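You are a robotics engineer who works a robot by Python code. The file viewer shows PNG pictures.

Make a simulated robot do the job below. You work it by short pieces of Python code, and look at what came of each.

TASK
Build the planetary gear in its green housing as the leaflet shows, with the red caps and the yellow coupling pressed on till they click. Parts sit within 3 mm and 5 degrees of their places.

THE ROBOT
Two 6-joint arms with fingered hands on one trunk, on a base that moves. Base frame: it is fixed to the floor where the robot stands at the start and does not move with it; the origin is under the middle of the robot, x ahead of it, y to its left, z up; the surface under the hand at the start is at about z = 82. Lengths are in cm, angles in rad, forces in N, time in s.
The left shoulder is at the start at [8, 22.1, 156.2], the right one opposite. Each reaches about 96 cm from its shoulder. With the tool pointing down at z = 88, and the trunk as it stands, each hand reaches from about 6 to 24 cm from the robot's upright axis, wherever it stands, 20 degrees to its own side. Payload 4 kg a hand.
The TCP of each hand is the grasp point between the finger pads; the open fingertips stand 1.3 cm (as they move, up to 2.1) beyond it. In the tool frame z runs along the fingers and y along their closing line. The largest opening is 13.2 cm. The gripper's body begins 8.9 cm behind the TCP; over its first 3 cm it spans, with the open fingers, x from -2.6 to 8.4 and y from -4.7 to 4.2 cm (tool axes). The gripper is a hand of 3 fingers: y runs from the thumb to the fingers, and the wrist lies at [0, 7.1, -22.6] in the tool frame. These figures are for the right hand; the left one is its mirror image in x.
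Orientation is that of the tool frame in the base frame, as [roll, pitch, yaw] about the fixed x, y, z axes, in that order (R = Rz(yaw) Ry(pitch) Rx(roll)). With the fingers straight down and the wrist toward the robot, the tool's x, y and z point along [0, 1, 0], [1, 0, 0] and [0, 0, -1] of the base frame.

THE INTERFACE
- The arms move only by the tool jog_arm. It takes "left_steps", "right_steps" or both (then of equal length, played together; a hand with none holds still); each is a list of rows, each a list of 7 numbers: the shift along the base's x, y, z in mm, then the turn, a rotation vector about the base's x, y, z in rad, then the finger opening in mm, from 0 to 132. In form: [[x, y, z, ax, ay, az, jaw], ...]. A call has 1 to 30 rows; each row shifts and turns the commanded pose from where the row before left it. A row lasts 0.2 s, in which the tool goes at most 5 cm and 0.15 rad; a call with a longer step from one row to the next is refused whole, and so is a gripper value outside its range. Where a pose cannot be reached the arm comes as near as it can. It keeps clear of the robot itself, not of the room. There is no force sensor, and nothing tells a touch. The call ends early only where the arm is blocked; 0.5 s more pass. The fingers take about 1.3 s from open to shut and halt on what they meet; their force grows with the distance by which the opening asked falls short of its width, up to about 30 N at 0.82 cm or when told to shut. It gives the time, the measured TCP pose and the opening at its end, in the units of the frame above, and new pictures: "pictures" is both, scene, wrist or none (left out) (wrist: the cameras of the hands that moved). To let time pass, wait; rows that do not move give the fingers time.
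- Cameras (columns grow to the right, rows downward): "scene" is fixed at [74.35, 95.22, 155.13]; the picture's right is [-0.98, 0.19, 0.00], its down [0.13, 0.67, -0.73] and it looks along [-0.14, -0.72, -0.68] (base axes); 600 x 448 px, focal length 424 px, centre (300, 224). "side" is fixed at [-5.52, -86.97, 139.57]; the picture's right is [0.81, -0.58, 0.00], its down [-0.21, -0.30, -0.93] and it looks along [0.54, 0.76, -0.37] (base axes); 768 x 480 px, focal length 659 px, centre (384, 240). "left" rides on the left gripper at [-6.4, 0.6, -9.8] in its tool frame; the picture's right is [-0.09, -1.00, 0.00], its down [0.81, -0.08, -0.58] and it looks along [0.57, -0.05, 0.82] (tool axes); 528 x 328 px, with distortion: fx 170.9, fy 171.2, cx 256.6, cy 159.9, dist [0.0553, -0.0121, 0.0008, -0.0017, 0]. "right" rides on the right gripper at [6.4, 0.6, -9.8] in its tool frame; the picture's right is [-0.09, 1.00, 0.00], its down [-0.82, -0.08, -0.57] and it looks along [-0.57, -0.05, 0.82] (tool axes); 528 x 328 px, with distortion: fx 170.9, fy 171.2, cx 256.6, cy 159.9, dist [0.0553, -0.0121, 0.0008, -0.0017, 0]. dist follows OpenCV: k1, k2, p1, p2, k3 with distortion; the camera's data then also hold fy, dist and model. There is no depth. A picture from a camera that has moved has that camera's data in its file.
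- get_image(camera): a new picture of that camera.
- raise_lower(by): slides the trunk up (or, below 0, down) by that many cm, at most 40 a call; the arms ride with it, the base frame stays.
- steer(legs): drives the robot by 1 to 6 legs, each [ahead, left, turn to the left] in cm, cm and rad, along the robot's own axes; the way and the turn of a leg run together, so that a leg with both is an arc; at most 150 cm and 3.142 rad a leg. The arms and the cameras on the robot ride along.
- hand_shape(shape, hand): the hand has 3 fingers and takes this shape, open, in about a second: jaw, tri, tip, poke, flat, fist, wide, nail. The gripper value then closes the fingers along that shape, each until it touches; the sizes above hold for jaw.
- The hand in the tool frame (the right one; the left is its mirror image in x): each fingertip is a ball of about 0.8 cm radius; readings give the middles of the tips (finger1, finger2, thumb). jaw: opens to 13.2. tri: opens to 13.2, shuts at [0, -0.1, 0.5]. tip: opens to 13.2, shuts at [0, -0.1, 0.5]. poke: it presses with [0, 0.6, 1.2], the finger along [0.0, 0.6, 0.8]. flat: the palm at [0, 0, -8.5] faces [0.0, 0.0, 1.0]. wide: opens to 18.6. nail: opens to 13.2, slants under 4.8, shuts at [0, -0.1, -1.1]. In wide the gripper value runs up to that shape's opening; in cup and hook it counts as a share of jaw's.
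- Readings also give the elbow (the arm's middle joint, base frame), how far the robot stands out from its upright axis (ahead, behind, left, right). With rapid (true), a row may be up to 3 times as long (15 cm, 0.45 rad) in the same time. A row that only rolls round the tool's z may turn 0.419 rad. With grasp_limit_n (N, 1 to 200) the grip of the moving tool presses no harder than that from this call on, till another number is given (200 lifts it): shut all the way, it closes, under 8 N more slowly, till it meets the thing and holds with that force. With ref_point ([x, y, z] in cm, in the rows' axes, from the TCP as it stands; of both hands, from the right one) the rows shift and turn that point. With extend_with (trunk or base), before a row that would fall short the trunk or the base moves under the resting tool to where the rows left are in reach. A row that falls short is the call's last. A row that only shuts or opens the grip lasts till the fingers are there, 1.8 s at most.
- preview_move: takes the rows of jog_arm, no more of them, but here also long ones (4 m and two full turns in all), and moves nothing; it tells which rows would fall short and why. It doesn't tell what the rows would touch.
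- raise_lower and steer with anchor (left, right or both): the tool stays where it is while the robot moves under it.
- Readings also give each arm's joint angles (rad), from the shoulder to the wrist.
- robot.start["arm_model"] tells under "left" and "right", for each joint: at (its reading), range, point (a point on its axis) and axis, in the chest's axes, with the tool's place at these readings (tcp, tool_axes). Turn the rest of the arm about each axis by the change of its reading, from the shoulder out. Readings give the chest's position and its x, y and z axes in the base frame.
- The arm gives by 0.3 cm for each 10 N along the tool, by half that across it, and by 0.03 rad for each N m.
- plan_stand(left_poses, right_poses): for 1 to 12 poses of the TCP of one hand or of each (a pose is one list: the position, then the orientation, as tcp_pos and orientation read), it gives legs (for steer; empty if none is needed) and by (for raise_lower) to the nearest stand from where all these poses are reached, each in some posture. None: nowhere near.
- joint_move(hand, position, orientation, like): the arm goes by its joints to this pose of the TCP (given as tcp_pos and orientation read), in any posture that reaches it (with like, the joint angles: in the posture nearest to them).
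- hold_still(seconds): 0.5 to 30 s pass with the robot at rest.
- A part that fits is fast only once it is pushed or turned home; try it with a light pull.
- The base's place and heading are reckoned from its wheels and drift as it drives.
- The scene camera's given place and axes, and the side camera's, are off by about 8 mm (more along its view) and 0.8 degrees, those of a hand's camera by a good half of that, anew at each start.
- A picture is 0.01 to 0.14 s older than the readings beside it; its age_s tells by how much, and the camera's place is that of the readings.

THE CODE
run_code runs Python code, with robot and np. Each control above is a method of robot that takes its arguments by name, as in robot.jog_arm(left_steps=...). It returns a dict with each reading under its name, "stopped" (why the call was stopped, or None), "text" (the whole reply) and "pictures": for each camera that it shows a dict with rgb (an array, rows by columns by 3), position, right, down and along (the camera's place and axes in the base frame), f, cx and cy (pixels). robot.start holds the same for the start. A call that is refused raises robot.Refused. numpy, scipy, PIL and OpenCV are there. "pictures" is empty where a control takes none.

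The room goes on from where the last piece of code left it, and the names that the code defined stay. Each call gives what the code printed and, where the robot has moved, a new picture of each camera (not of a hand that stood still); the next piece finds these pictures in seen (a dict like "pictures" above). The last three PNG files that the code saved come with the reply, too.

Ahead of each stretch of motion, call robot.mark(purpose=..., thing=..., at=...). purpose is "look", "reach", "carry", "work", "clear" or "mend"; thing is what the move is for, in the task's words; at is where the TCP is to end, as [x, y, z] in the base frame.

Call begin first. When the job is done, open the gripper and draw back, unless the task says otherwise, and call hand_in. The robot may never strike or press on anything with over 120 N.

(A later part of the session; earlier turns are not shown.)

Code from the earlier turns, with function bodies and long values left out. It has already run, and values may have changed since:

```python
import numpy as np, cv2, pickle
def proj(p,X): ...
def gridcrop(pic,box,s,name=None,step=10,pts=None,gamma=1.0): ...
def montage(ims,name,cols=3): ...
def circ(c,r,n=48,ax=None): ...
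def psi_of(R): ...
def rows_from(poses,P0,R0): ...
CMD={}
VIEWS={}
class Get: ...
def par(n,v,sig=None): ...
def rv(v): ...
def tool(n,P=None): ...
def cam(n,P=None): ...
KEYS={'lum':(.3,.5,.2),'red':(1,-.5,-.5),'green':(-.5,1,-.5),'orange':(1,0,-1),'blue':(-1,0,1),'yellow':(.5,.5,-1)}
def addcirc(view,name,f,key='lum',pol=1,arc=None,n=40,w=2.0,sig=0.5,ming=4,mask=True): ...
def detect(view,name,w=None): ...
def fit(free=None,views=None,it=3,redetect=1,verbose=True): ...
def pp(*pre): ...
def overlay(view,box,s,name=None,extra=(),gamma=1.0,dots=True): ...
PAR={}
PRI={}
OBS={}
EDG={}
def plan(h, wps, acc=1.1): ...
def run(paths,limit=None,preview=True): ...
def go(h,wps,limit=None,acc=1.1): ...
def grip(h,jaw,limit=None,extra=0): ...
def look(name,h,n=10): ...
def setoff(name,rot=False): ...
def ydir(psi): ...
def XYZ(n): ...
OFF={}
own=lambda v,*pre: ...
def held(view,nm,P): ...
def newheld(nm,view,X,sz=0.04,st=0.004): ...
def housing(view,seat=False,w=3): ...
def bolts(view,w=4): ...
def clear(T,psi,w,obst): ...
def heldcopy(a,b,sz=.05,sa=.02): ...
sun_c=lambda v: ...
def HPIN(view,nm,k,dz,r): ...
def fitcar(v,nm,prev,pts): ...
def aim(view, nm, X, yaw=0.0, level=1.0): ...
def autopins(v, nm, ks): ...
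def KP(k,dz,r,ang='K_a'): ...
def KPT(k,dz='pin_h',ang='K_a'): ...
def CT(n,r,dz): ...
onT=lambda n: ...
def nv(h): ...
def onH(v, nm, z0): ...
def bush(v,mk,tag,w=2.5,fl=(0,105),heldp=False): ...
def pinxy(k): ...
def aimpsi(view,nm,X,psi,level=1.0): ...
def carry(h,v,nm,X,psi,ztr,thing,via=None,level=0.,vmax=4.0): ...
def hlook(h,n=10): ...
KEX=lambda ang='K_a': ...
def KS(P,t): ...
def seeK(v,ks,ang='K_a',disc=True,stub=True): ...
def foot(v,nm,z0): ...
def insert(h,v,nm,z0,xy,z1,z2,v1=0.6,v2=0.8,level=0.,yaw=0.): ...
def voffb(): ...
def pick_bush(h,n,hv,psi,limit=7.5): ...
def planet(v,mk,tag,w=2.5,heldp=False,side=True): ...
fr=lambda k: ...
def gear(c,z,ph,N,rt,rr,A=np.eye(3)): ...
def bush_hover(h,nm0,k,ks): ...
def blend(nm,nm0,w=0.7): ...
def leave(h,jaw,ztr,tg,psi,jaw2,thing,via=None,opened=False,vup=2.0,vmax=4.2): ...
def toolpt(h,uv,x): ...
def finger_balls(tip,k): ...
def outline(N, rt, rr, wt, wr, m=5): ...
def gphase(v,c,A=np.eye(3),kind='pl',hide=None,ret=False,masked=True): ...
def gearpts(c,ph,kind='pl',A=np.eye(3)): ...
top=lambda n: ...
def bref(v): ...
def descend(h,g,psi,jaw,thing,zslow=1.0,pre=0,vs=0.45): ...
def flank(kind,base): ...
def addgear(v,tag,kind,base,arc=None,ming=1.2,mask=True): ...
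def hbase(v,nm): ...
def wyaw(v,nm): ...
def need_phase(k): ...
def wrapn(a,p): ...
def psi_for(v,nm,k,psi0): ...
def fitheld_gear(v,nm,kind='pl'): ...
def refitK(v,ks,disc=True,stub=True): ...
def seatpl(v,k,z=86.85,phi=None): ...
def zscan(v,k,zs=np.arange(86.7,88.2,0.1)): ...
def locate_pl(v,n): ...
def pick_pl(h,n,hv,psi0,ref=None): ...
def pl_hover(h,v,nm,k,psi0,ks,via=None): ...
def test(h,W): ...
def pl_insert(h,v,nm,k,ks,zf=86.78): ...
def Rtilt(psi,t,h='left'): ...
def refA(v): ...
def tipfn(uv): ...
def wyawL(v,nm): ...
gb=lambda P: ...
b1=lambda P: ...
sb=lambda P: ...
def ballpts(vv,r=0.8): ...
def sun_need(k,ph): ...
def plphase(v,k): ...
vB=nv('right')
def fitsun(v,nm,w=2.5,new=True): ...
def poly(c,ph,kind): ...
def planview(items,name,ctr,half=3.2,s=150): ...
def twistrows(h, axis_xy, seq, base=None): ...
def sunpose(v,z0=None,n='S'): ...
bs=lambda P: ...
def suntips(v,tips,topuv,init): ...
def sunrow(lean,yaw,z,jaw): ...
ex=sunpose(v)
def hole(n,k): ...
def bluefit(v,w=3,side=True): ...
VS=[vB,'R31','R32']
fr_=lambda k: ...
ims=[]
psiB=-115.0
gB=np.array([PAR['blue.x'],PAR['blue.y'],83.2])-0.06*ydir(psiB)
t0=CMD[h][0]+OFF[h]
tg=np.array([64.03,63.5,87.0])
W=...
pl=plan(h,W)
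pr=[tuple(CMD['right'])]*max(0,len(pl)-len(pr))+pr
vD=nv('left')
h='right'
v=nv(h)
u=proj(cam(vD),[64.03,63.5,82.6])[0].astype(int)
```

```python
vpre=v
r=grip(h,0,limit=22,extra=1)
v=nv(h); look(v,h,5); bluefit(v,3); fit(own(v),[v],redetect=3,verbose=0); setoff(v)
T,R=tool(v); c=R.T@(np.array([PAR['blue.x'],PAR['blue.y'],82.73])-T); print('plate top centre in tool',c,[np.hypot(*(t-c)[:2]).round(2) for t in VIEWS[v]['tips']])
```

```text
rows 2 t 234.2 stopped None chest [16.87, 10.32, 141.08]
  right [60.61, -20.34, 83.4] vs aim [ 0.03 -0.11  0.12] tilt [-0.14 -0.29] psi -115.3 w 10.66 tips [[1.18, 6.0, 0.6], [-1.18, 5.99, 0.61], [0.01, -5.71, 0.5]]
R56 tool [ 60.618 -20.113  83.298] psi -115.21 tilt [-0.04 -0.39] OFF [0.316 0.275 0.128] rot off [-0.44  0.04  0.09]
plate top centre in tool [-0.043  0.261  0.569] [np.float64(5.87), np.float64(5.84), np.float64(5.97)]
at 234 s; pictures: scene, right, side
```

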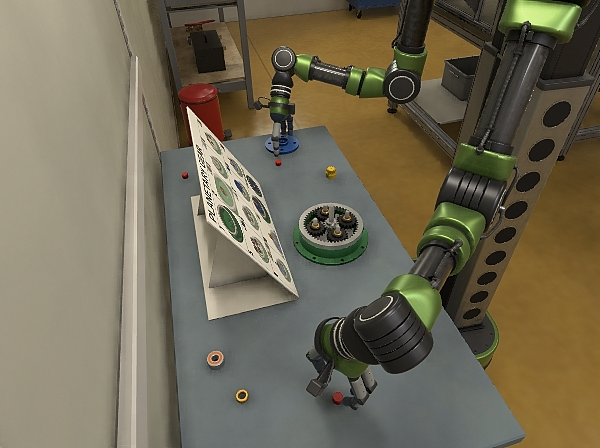

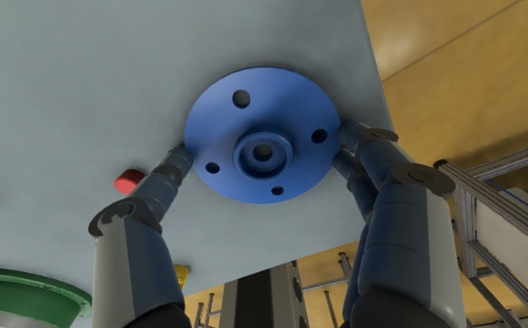

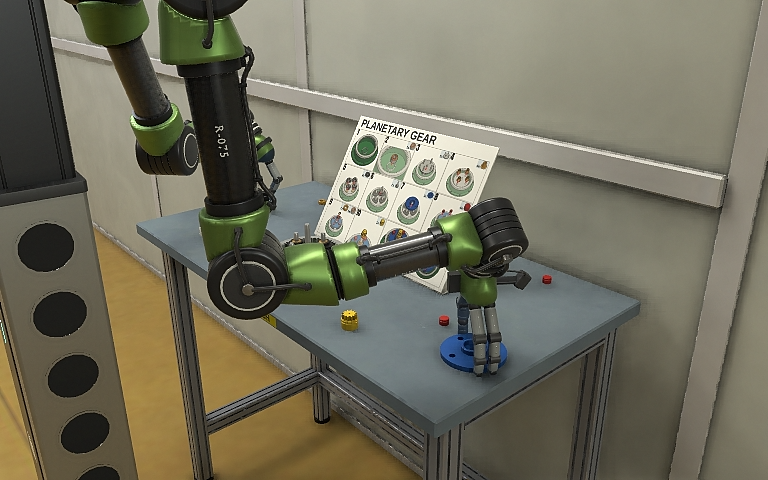

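```python
def bluehold(v,nm,w=3):
    mk=onH(v,nm,PAR['bl_t'])
    def hh(k):
        def f(P,t):
            c,A=held(v,nm,P); a=P[nm+'.w']+k*np.pi/2; return c+np.c_[P['pin_R']*np.cos(a)+P['bl_rh']*np.cos(t),P['pin_R']*np.sin(a)+P['bl_rh']*np.sin(t),0*t]@A.T
        return f
    addcirc(v,'hbo',mk('bl_r','bl_t'),'blue',1,n=72,w=w,arc=(60,180),ming=3)
    addcirc(v,'hbo2',mk('bl_r','bl_t'),'blue',1,n=72,w=w,arc=(0,50),ming=3)
    for k in range(4): addcirc(v,'hbk%d'%k,hh(k),'blue',-1,n=16,w=w,ming=4)
    fit(own(nm),[v],redetect=3,verbose=0); c,A=held(v,nm,Get(PAR)); pp(nm+'.'); print('holes at %.2f'%wyaw(v,nm),'tilt',np.degrees(A[:2,2]).round(2),'foot',foot(v,nm,PAR['bl_t']))
robot.mark(purpose='carry',thing='blue plate',at=[55.5,23.9,94.6])
vpre=v; OFF[h][2]=0.04
go(h,[dict(d=[0,0,1.1],v=0.45)])
v=nv(h); look(v,h,5); nm='h'+v
T=tool(v)[0]; newheld(nm,v,T+np.array([PAR['blue.x'],PAR['blue.y'],PAR['tab']+PAR['bl_t']])-tool(vpre)[0],0.2,0.03)
par(nm+'.w',0.); PAR[nm+'.w']=np.radians(np.degrees(PAR['blue.w'])-wyaw(v,nm)); par(nm+'.w',PAR[nm+'.w']); pp(nm+'.')
bluehold(v,nm)
overlay(v,(140,55,390,225),5,'a.png',gamma=.75,dots=False)
```

```text
rows 3 t 235.4 stopped None chest [16.99, 10.35, 141.12]
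  right [60.7, -20.33, 84.42] vs aim [ 0.08 -0.22  0.11] tilt [ 0.06 -0.13] psi -115.2 w 10.62 tips [[1.18, 6.0, 0.6], [-1.18, 5.99, 0.61], [0.01, -5.71, 0.5]]
hR57.x=-0.043(-1.000)  hR57.y=0.264(-1.000)  hR57.z=0.565(-1.000)  hR57.a=0.001(-1.000)  hR57.b=-0.003(-1.000)  hR57.w=0.248(-1.000)
hR57.x=-0.038(0.006)  hR57.y=0.260(0.006)  hR57.z=0.552(0.013)  hR57.a=0.011(0.003)  hR57.b=0.000(0.003)  hR57.w=0.249(0.002)
holes at -10.89 tilt [-0.4  -0.43] foot [ 60.477 -20.522  83.034]
at 235 s; pictures: scene, right, side, a.png
```

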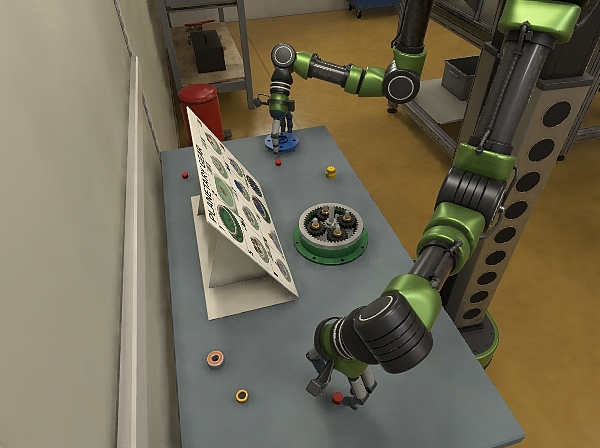

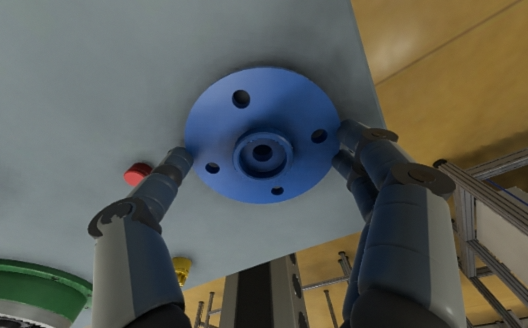

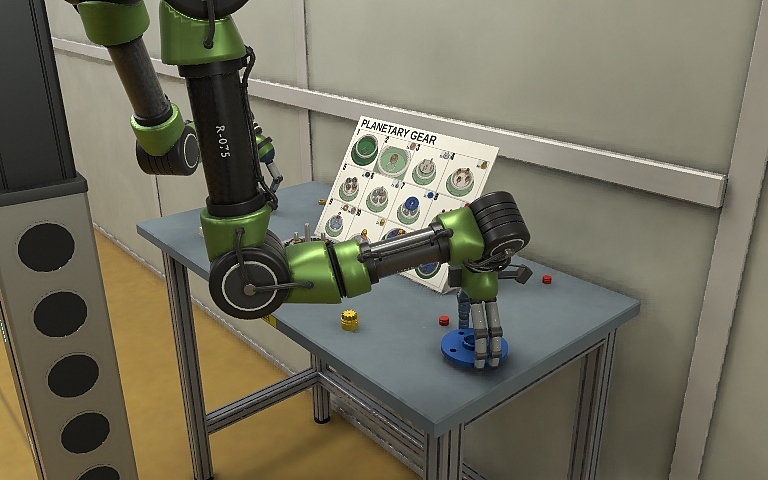

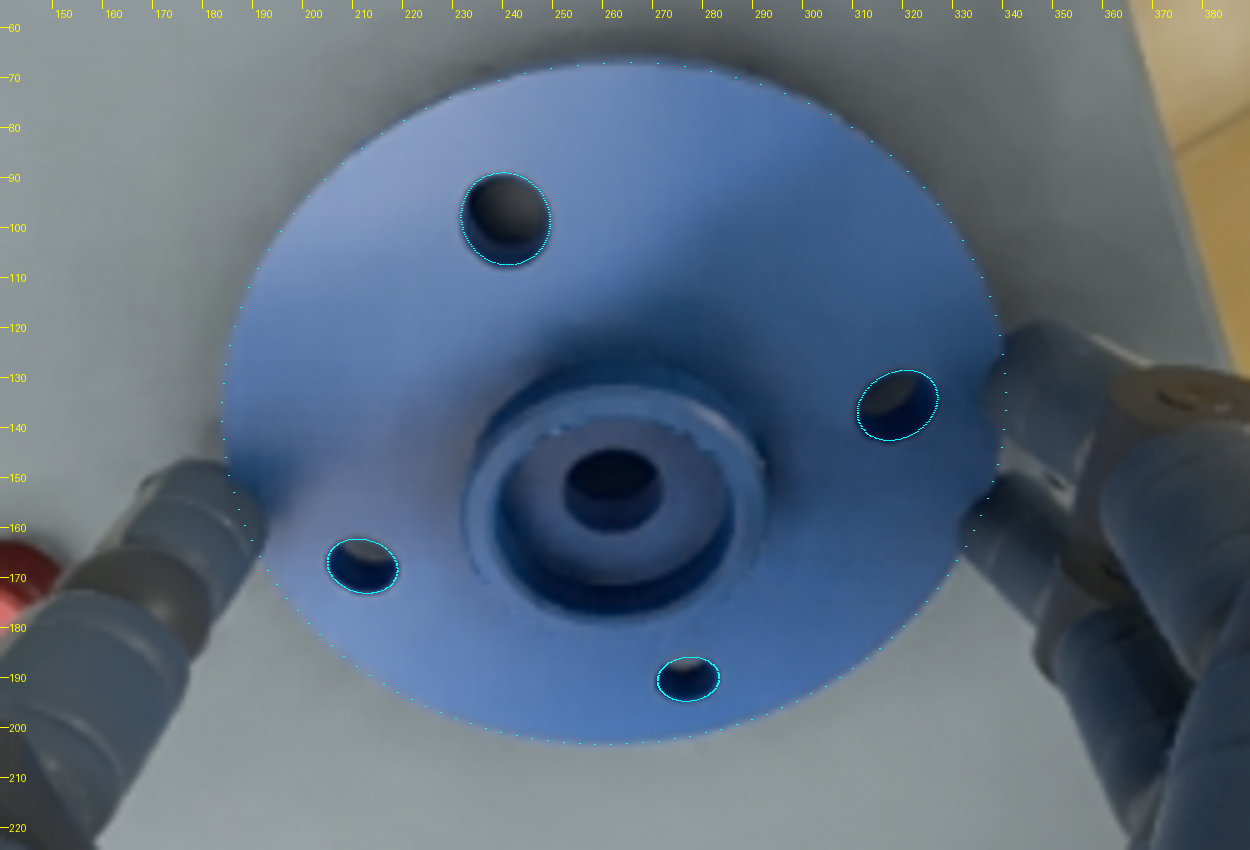

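```python
PRI['S.z']=(86.89,0.02); fit(own('S'),['L58'],redetect=2,verbose=0); c,A,w=bs(PAR); ST=c+A[:,2]*(PAR['sun_h']-PAR['sun_g']); print('sun',c,'top',ST,'K',XYZ('K'),np.degrees(PAR['K_a']))
OFF[h]=np.array([0.32,0.2,0.06])
for i in range(3): PAR['%s.t%d'%(v,i)]=(VIEWS[v]['cmd'][0]+OFF[h]-VIEWS[v]['T0'][0])[i]
BT=PAR['bl_t']; psi=psi_of(tool(v)[1])+np.degrees(PAR['K_a'])-wyaw(v,nm); print(psi)
carry(h,v,nm,[ST[0],ST[1],93.05+BT],psi,93.7+BT,'blue plate',level=1.0,vmax=3.8)
nm0=nm; v=hlook(h,10); nm='h'+v; heldcopy(nm0,nm,0.1,0.02); par(nm+'.w',PAR[nm0+'.w']); bluehold(v,nm)
print(len(OBS[(v,'ring')]['uv']) if (v,'ring') in OBS else None); pp(v+'.')
overlay(v,(150,20,380,225),5.5,'a.png',[circ(ST,.456,24)]+KEX()[:8:2],gamma=.75,dots=True)
```

```text
sun [55.542 23.972 86.901] top [55.524 23.977 92.459] K [55.485 23.985 85.423] 7.02384584947719
-97.26963749714349
rows 22 t 240.3 stopped None chest [16.98, 10.45, 140.95]
  right [55.64, 24.32, 94.41] vs aim [ 0.04  0.08 -0.01] tilt [-0.33 -0.74] psi -97.4 w 10.61 tips [[1.18, 6.0, 0.6], [-1.18, 5.99, 0.61], [0.01, -5.71, 0.5]]
R58 tool [55.586 24.283 94.408] psi -97.32 tilt [-0.34 -0.67] OFF [0.311 0.247 0.044] rot off [-0.19  0.08  0.07]
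hR58.x=-0.012(0.006)  hR58.y=0.253(0.006)  hR58.z=0.582(0.013)  hR58.a=0.008(0.003)  hR58.b=-0.004(0.003)  hR58.w=0.251(0.002)
holes at 7.05 tilt [0.49 0.22] foot [55.532 24.024 93.005]
51
R58.t0=-0.009(0.014)  R58.r0=0.000(0.001)  R58.t1=0.025(0.016)  R58.r1=0.000(0.001)  R58.t2=-0.007(0.030)  R58.r2=0.000(0.001)
at 240 s; pictures: scene, right, side, a.png
```

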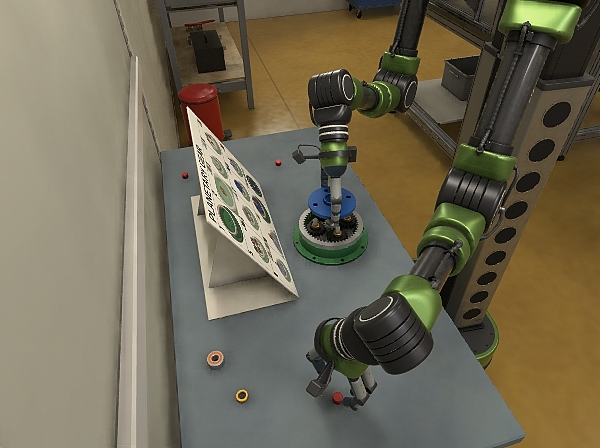

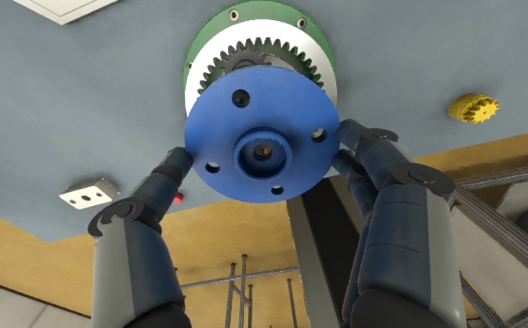

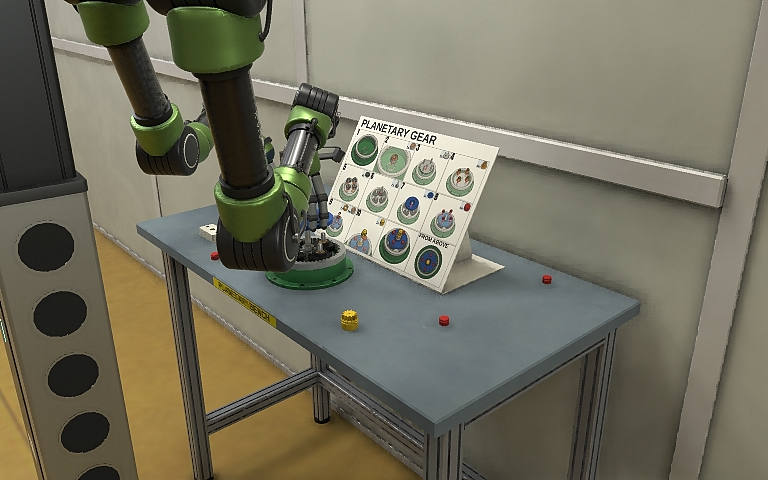

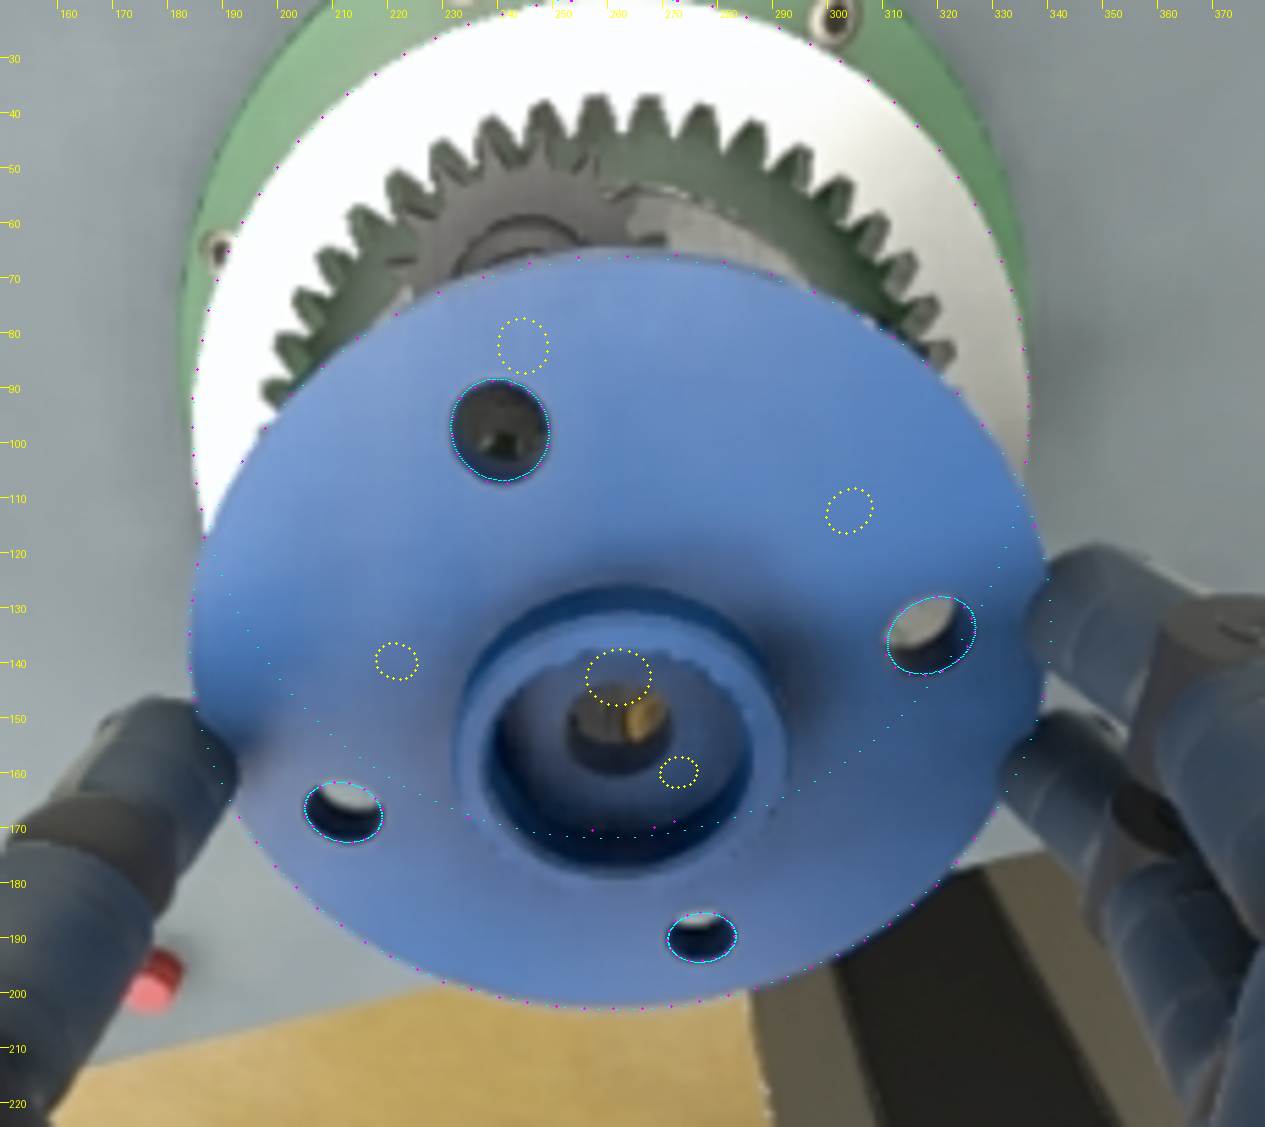

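```python
Kc=XYZ('K'); ctr=np.array([55.505,23.97])
W=[dict(aim(v,nm,[ST[0],ST[1],92.6+BT],0,1.0),v=0.4),dict(aim(v,nm,[ST[0],ST[1],91.7+BT],0,1.0),v=0.45),dict(aim(v,nm,[ctr[0],ctr[1],89.75+BT],0,1.0),v=0.9)]
robot.mark(purpose='carry',thing='blue plate',at=list(map(float,W[-1]['p'])))
go(h,W)
nm0=nm; v=nv(h); look(v,h,10); housing(v); 
def unplate(v):
    # drop ring points hidden by the held plate
    E=EDG[(v,'ring')]; E['arc']=(0,85); detect(v,'ring')
unplate(v); fit(own(v),[v],redetect=2,verbose=0); bolts(v); fit(own(v),[v],redetect=2,verbose=0); setoff(v)
nm='h'+v; heldcopy(nm0,nm,0.1,0.02); par(nm+'.w',PAR[nm0+'.w']); bluehold(v,nm)
overlay(v,(190,60,340,210),8,'a.png',KEX()[:8:2],gamma=.75,dots=False)
```

```text
rows 6 t 242.1 stopped None chest [16.98, 10.45, 140.95]
  right [55.58, 24.41, 91.12] vs aim [ 0.03  0.19 -0.03] tilt [ 0.18 -0.4 ] psi -97.4 w 10.61 tips [[1.18, 6.0, 0.6], [-1.18, 5.99, 0.61], [0.01, -5.71, 0.5]]
R59 tool [55.587 24.271 91.12 ] psi -97.36 tilt [ 0.16 -0.37] OFF [0.35  0.293 0.009] rot off [-0.1   0.07  0.02]
hR59.x=-0.009(0.006)  hR59.y=0.255(0.006)  hR59.z=0.577(0.013)  hR59.a=0.009(0.003)  hR59.b=-0.000(0.003)  hR59.w=0.250(0.002)
holes at 6.94 tilt [-0.22 -0.16] foot [55.549 24.017 89.72 ]
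at 242 s; pictures: scene, right, side, a.png
```

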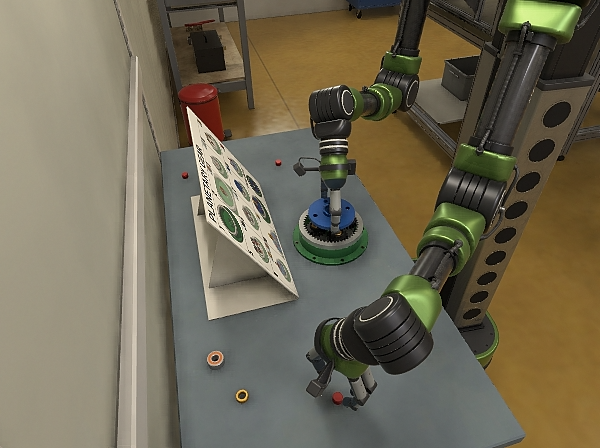

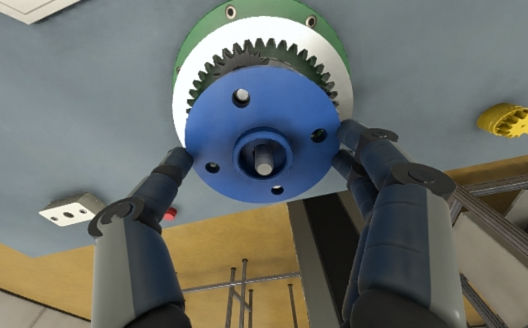

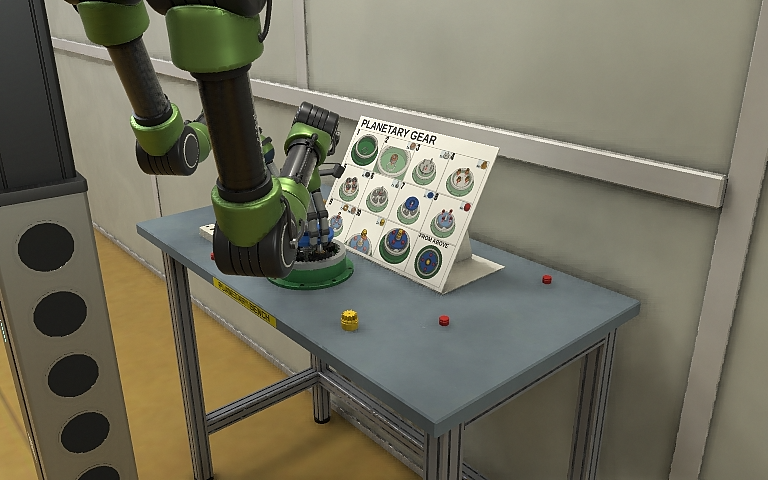

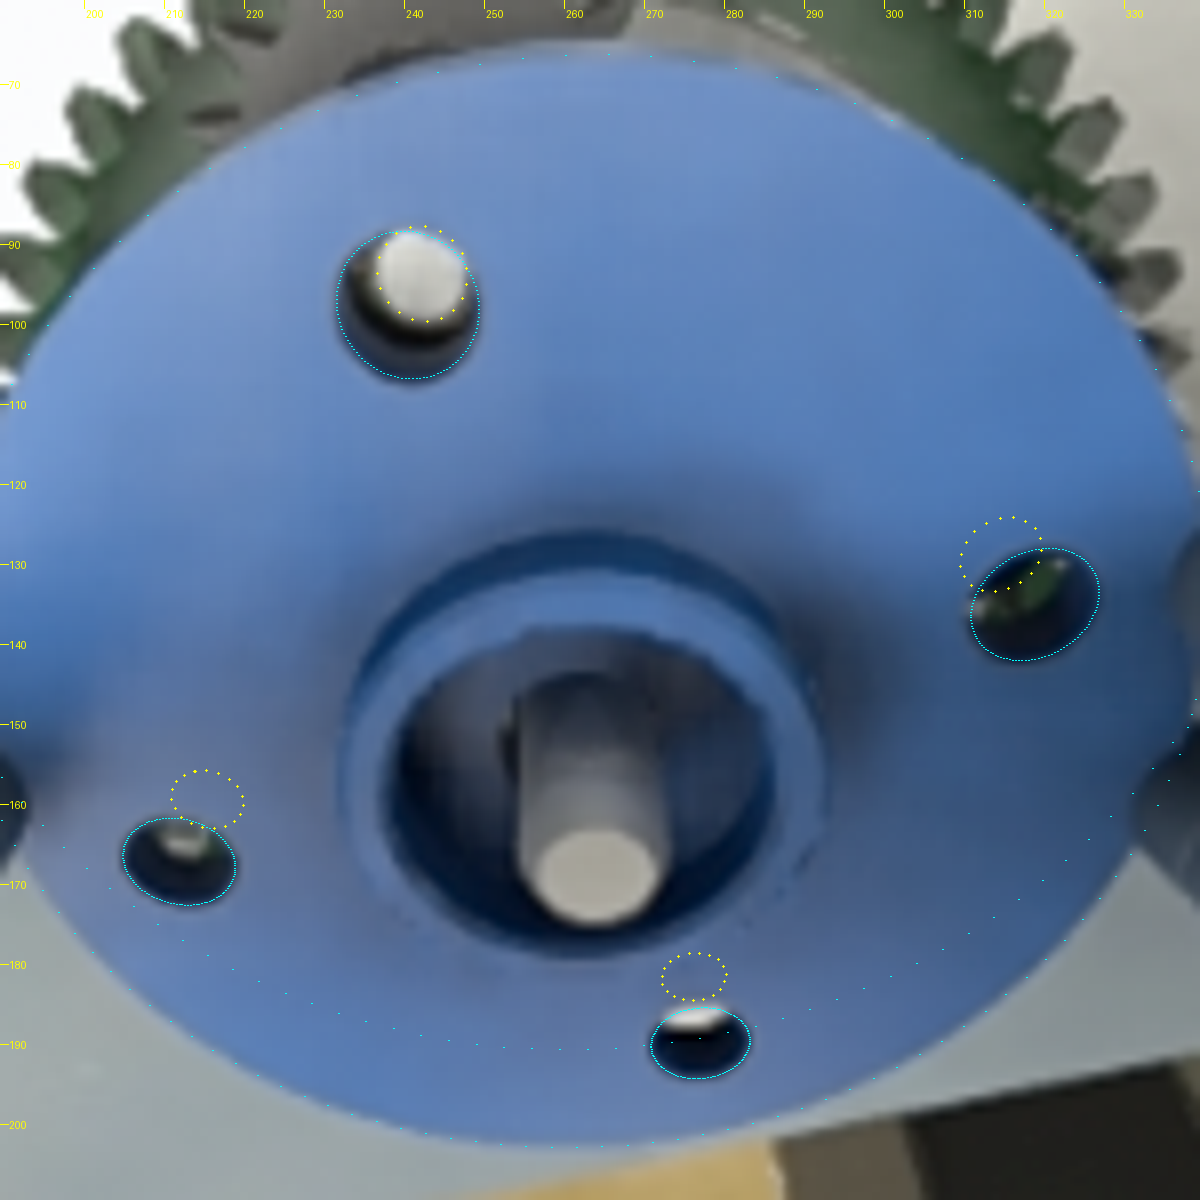

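```python
Kc=XYZ('K')
W=[dict(aim(v,nm,[Kc[0],Kc[1],89.5+BT],0.08,1.0),v=0.3),dict(aim(v,nm,[Kc[0],Kc[1],88.6+BT],0.08,1.0),v=0.35),dict(aim(v,nm,[Kc[0]+0.03,Kc[1]-0.04,87.72+BT],-2.2,1.0),v=0.55)]
robot.mark(purpose='carry',thing='blue plate',at=list(map(float,W[-1]['p'])))
go(h,W)
o=OFF[h].copy(); nm0=nm; v=nv(h); look(v,h,8); housing(v); unplate(v); fit(own(v),[v],redetect=2,verbose=0); bolts(v); fit(own(v),[v],redetect=2,verbose=0); setoff(v); OFF[h]=o
nm='h'+v; heldcopy(nm0,nm,0.2,0.03); par(nm+'.w',PAR[nm0+'.w']); bluehold(v,nm)
overlay(v,(170,50,360,215),6.5,'a.png',KEX()[:8:2],gamma=.75,dots=False)
```

```text
rows 7 t 243.8 stopped None chest [16.98, 10.46, 140.95]
  right [55.6, 24.05, 89.05] vs aim [ 0.03 -0.15 -0.07] tilt [-0.09 -0.54] psi -99.1 w 10.48 tips [[1.18, 6.0, 0.6], [-1.18, 5.99, 0.61], [0.01, -5.71, 0.5]]
R60 tool [55.567 24.183 89.089] psi -99.10 tilt [-0.09 -0.52] OFF [ 0.349  0.275 -0.022] rot off [-0.09  0.09  0.48]
hR60.x=-0.000(0.006)  hR60.y=0.301(0.007)  hR60.z=0.551(0.015)  hR60.a=0.009(0.003)  hR60.b=0.004(0.004)  hR60.w=0.253(0.002)
holes at 5.37 tilt [-0.24  0.03] foot [55.521 23.88  87.715]
at 244 s; pictures: scene, right, side, a.png
```

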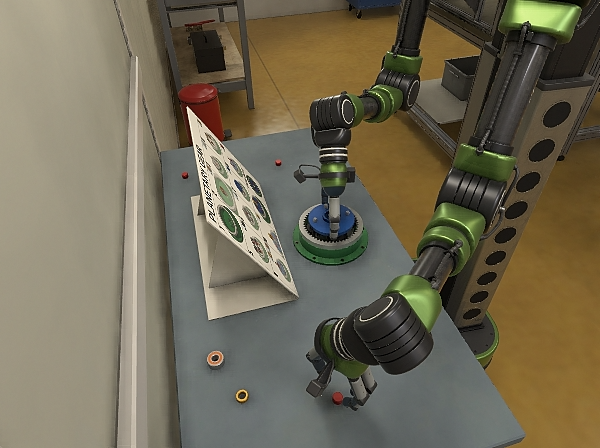

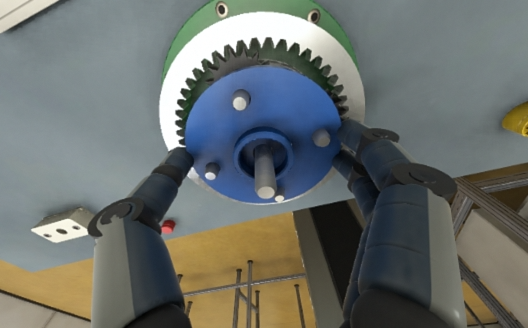

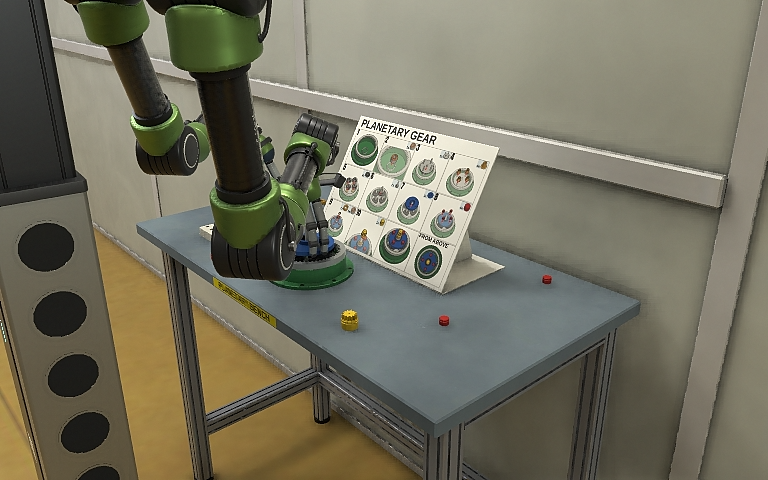

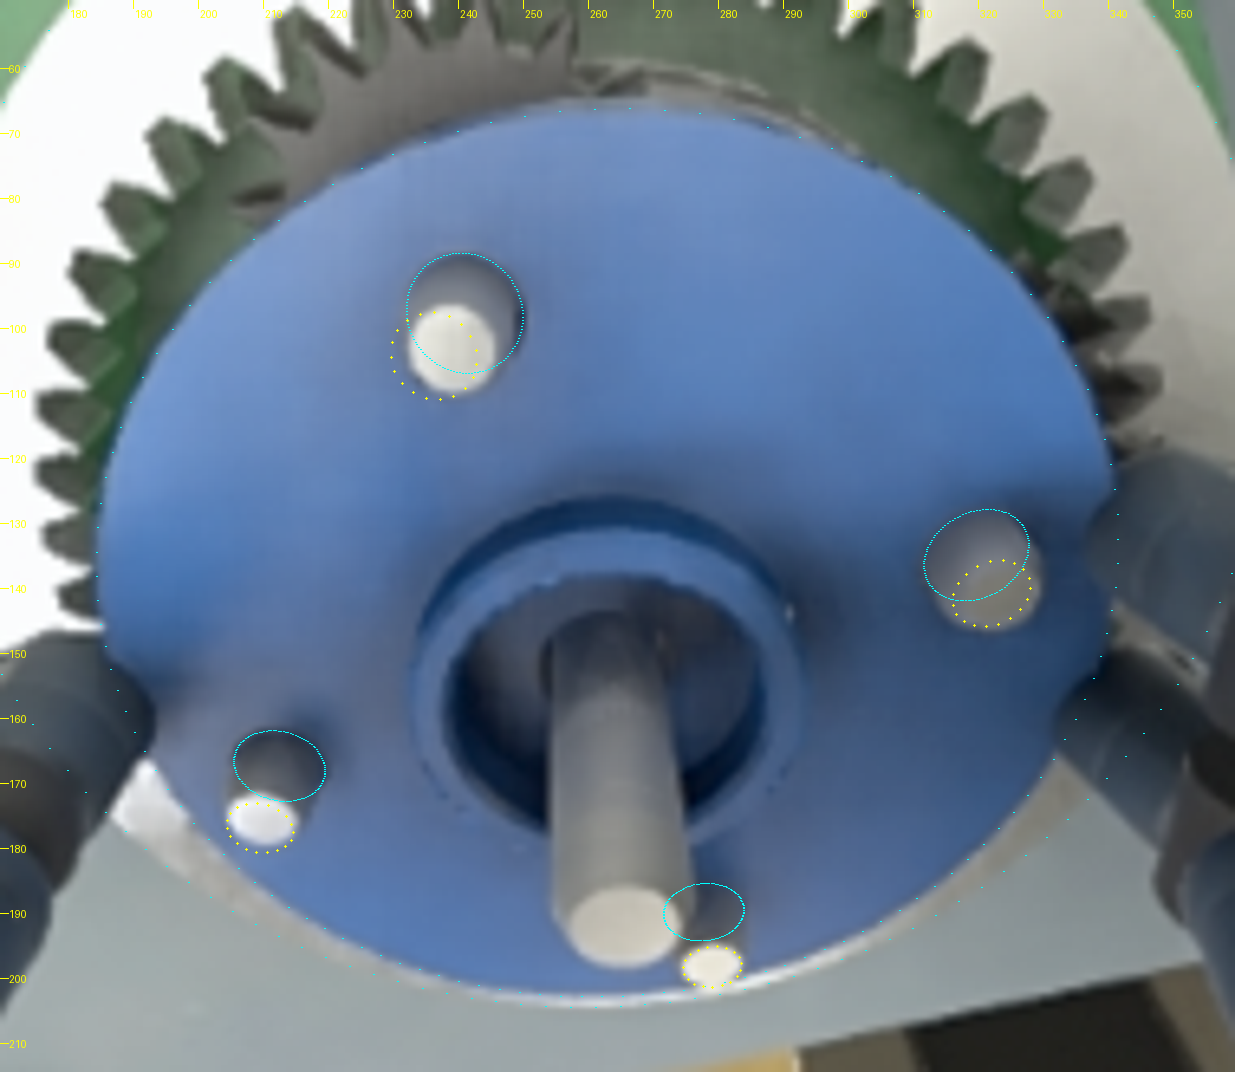

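```python
robot.mark(purpose='clear',thing='blue plate',at=list(map(float,CMD[h][0]+OFF[h])))
grip(h,122)
v=nv(h); look(v,h,12); housing(v); unplate(v); fit(own(v),[v],redetect=2,verbose=0); bolts(v); fit(own(v),[v],redetect=2,verbose=0); setoff(v)
PAR['K_a']=np.radians(5.4); PAR['K.x']=55.52; PAR['K.y']=23.89
for it in range(2): refitK(v,[0,1,2,3],stub=False,disc=False)
par('B.x',PAR['K.x'],0.1); par('B.y',PAR['K.y'],0.1); par('B.z',88.5,0.5); par('B.a',0,0.03); par('B.b',0,0.03)
def CB(r,dz=0):
    def f(P,t):
        return np.array([P['B.x'],P['B.y'],P['B.z']])+np.c_[P[r]*np.cos(t),P[r]*np.sin(t),(P[dz]-P['bl_t'] if dz else 0)+0*t]@rv([P['B.a'],P['B.b'],0]).T
    return f
def seeB(v,w=3):
    addcirc(v,'Bo',CB('bl_r'),'blue',1,n=72,w=w,ming=3)
seeB(v); fit(own('B'),[v],redetect=3,verbose=0); pp('B.'); print('plate foot',PAR['B.z']-BT)
overlay(v,(170,50,360,215),6.5,'a.png',gamma=.75,dots=False); vP=v
```

```text
rows 1 t 245.3 stopped None chest [16.96, 10.44, 140.96]
  right [55.57, 24.06, 89.06] vs aim [ 0.   -0.14 -0.06] tilt [-0.09 -0.54] psi -99.2 w 12.05 tips [[1.2, 6.92, 0.48], [-1.2, 6.78, 0.53], [0.0, -6.89, 0.41]]
R61 tool [55.534 24.193 89.096] psi -99.18 tilt [-0.08 -0.53] OFF [ 0.317  0.286 -0.014] rot off [-0.1   0.08  0.4 ]
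K [-0.071 -0.     2.096] 5.66 [(0, 16), (1, 16), (2, 13), (3, 10)]
R61 tool [55.536 24.193 89.102] psi -99.18 tilt [-0.12 -0.52] OFF [ 0.319  0.285 -0.009] rot off [-0.09  0.12  0.4 ]
K [-0.074  0.002  2.096] 5.66 [(0, 16), (1, 16), (2, 13), (3, 10)]
R61 tool [55.535 24.193 89.104] psi -99.18 tilt [-0.11 -0.52] OFF [ 0.317  0.286 -0.006] rot off [-0.09  0.11  0.4 ]
B.x=55.515(0.006)  B.y=23.876(0.009)  B.z=88.527(0.014)  B.a=0.001(0.004)  B.b=-0.004(0.004)
plate foot 87.70166604054828
at 245 s; pictures: scene, right, side, a.png
```

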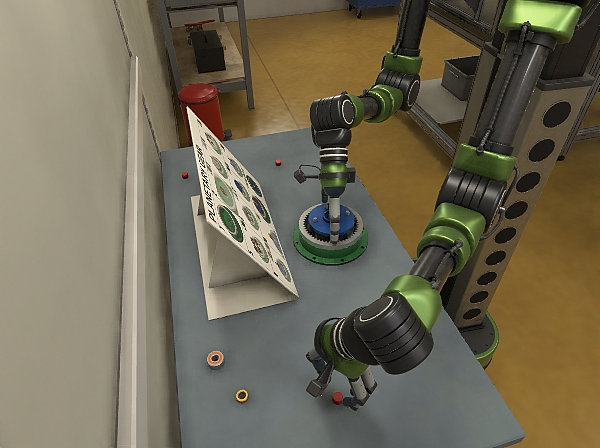

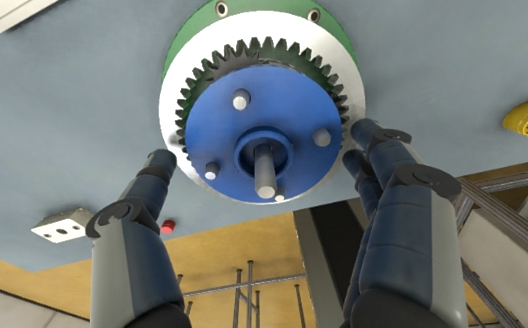

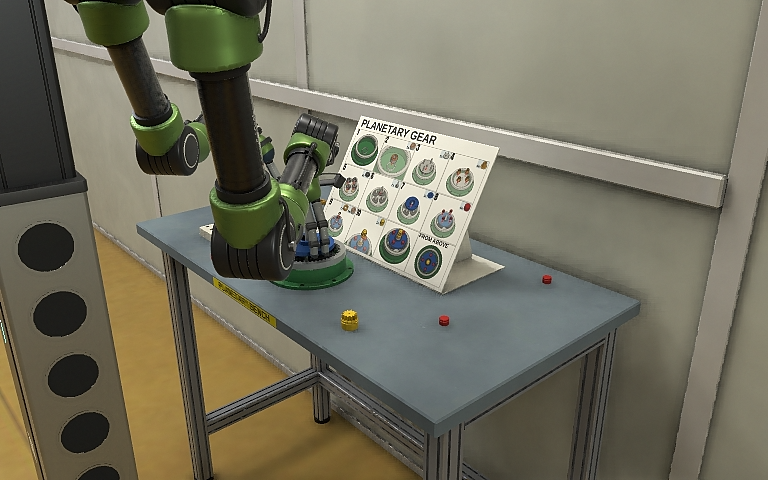

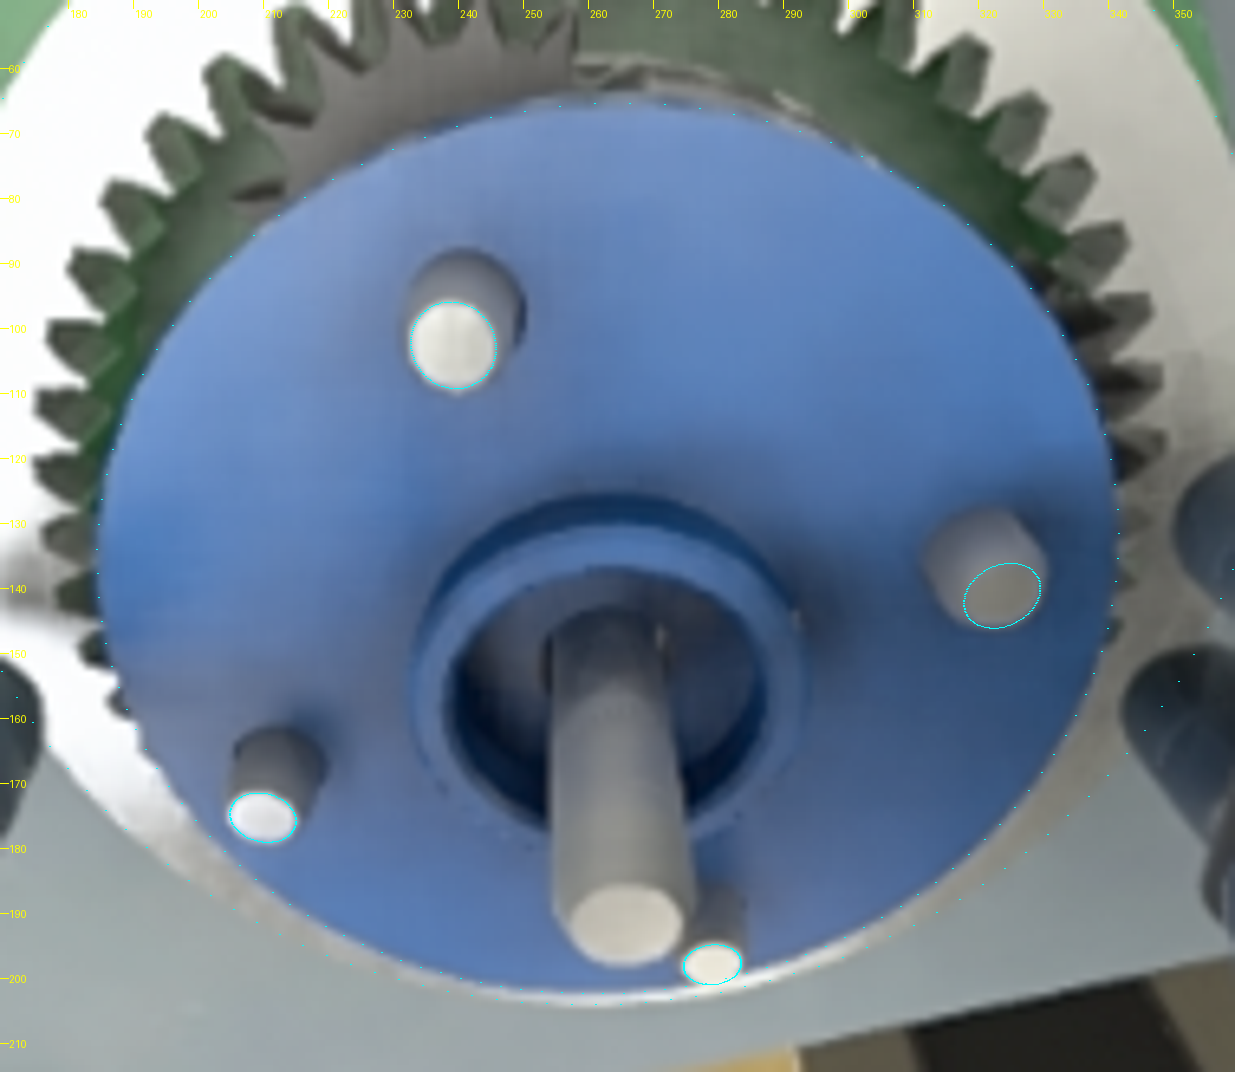

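```python
par('cap_r',0.88,0.2); par('cap_h',1.25,0.2); par('cap_rb',0.88,0.2); par('zero',0,1e-4)
def seecap(v,n,w=3,mk=None,tag=None,mask=True,bottom=True):
    mk=mk or onT(n); tag=tag or n
    addcirc(v,tag+'t',mk('cap_r','cap_h'),'red',1,n=32,w=w,arc=(85,180),ming=4,mask=mask,sig=.4)
    addcirc(v,tag+'n',mk('cap_r','cap_h'),'lum',1,n=32,w=min(w,2),arc=(0,55),ming=2.5,mask=mask,sig=.4)
    if bottom: addcirc(v,tag+'b',mk('cap_rb','zero'),'red',1,n=32,w=min(w,2),arc=(0,60),ming=2,mask=mask,sig=.7)
seecap(vD,'capD',4); fit(own('capD'),[vD],redetect=3,verbose=0)
for vv in ('R55','R57','R54'): seecap(vv,'capA',3)
fit(own('capA'),['R55','R57','R54'],redetect=3,verbose=0)
fit(own('capA','capD','cap_'),[vD,'R55','R57','R54'],redetect=3,verbose=0); pp('capA','capD','cap_')
ims=[]
for vv,n in ((vD,'capD'),('R55','capA'),('R57','capA'),('R46','capA'),('R61','capC'),('L57','capC')):
    u=proj(cam(vv),[PAR[n+'.x'],PAR[n+'.y'],82.5])[0].astype(int); ims.append(overlay(vv,(u[0]-20,u[1]-20,u[0]+20,u[1]+20),12,None,gamma=.8,dots=False))
montage(ims,'a.png',3)
```

```text
capA.x=63.170(0.015)  capA.y=-9.966(0.042)  capA.z=83.055(0.126)  capD.x=64.112(0.018)  capD.y=63.556(0.017)  capD.z=83.018(0.089)  cap_r=0.860(0.007)  cap_h=1.283(0.037)  cap_rb=0.802(0.030)
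at 245 s; pictures: a.png
```

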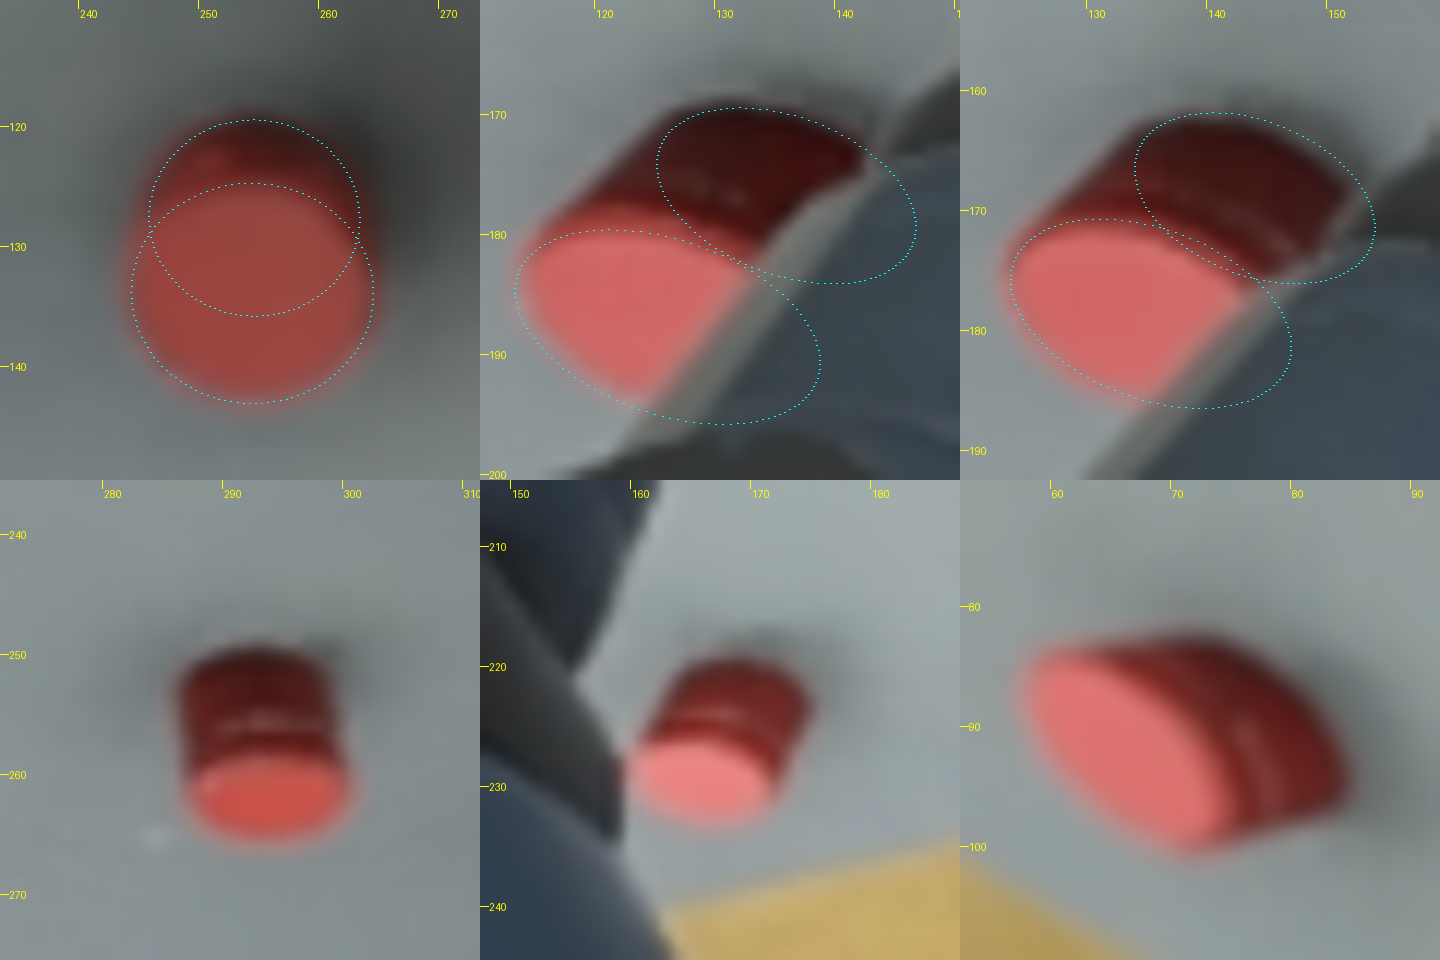

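```python
Kc=XYZ('K')
def capclear(k,psi,w=17,dz=0):
    P=pinxy(k); ob={'hub':(Kc,0,2.05,88,89.4),'shaft':(Kc,0,0.6,88,92.5)}
    for j in range(4):
        if j!=k: ob['c%d'%j]=(pinxy(j),0,0.86,88,89.8)
    T=np.array([P[0],P[1],90.0+dz])-0.33*ydir(psi); return min(clear(T,psi,w,ob).items(),key=lambda a:a[1])
for k,ps in ((0,(96,110,120,130,140,-70,-85,-100,-115)),(1,(130,140,150,160,-60,-50)),(2,(80,96,110,120,130,-70,-85,-100)),(3,(-115,-125,-135,-145,130,150))):
    print(k,[(p,capclear(k,p)[0],float(capclear(k,p)[1])) for p in ps])
def reach(h,X,psi,zs=(94,),via=None):
    t0=CMD[h][0]+OFF[h]; W=[dict(p=[t0[0],t0[1],95],v=4.5),dict(p=[X[0],X[1],zs[0]],psi=psi,v=4.5),dict(p=X,v=4.5)]
    p=plan(h,W,acc=5)[:30]; return robot.preview_move(**{h+'_steps':rows_from(p,CMD[h][0],CMD[h][1])})['text'].split('\n')[0][:150]
for psi in (135,145,155): print('L pin1',psi,reach('left',pinxy(1)*[1,1,0]+[0,0,89],psi))
for psi in (60,80,95,110,130): print('L capC',psi,reach('left',[42.25,41.8,83.4],psi,(90,)))
for psi in (85,100,115): print('L pin2',psi,reach('left',pinxy(2)*[1,1,0]+[0,0,89],psi))
for psi in (-120,-130,-140): print('R pin3',psi,reach('right',pinxy(3)*[1,1,0]+[0,0,89],psi))
```

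```text
0 [(96, 'hub', 0.29), (110, 'hub', -0.09), (120, 'hub', -0.32), (130, 'hub', -0.48), (140, 'hub', -0.55), (-70, 'hub', 0.74), (-85, 'hub', 0.28), (-100, 'hub', -0.13), (-115, 'hub', -0.43)]
1 [(130, 'hub', -0.3), (140, 'hub', 0.02), (150, 'hub', 0.36), (160, 'hub', 0.72), (-60, 'shaft', -0.85), (-50, 'hub', -0.53)]
2 [(80, 'hub', -0.13), (96, 'hub', 0.31), (110, 'hub', 0.74), (120, 'hub', 0.76), (130, 'hub', 0.41), (-70, 'hub', -0.09), (-85, 'hub', 0.32), (-100, 'hub', 0.78)]
3 [(-115, 'hub', -0.4), (-125, 'hub', -0.1), (-135, 'hub', 0.23), (-145, 'hub', 0.59), (130, 'hub', -0.53), (150, 'hub', -0.49)]
L pin1 135 every row is in reach
L pin1 145 every row is in reach
L pin1 155 every row is in reach
L capC 60 left hand would fall short: row 4, 5, 6, 7, 8, 9, 10, 11, 12, 13 (row 4: joint 5 at its end (1 is at the shoulder); short by 2.7 cm and 0.105 rad; the
L capC 80 left hand would fall short: row 4, 5, 6, 7, 8, 9, 10, 11 (row 4: joint 5 at its end (1 is at the shoulder); short by 3.4 cm and 0.087 rad; the last po
L capC 95 left hand would fall short: row 4, 5, 6, 7, 8, 9, 10, 11 (row 4: joint 5 at its end (1 is at the shoulder); short by 1.9 cm and 0.035 rad; the last po
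L capC 110 left hand would fall short: row 4, 5, 6, 7, 8, 9 (row 4: joint 5 at its end (1 is at the shoulder); short by 1.0 cm and 0.017 rad; the last pose is in
L capC 130 left hand would fall short: row 10, 11, 12 (row 10: the arm would meet the robot's body; short by 3.0 cm and 0.0 rad; the last pose is in reach with t
L pin2 85 left hand would fall short: row 5, 6, 7, 8, 9, 10, 12 (row 5: joint 5 at its end (1 is at the shoulder); short by 3.9 cm and 0.07 rad; no clear postur
L pin2 100 left hand would fall short: row 12 (row 12: the arm would meet the other arm; short by 4.1 cm and 0.052 rad; the last pose is in reach with the trunk 
L pin2 115 left hand would fall short: row 12 (row 12: the arm would meet the other arm; short by 4.1 cm and 0.035 rad; the last pose is in reach with the trunk 
R pin3 -120 every row is in reach
R pin3 -130 right hand would fall short: row 6 (row 6: joint 6 at its end (1 is at the shoulder); short by 3.2 cm and 0.052 rad; the last pose is in reach with th
R pin3 -140 right hand would fall short: row 6, 7, 8 (row 6: joint 6 at its end (1 is at the shoulder); short by 1.0 cm and 0.192 rad; the last pose is in reach w
at 245 s; pictures: scene, side
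```

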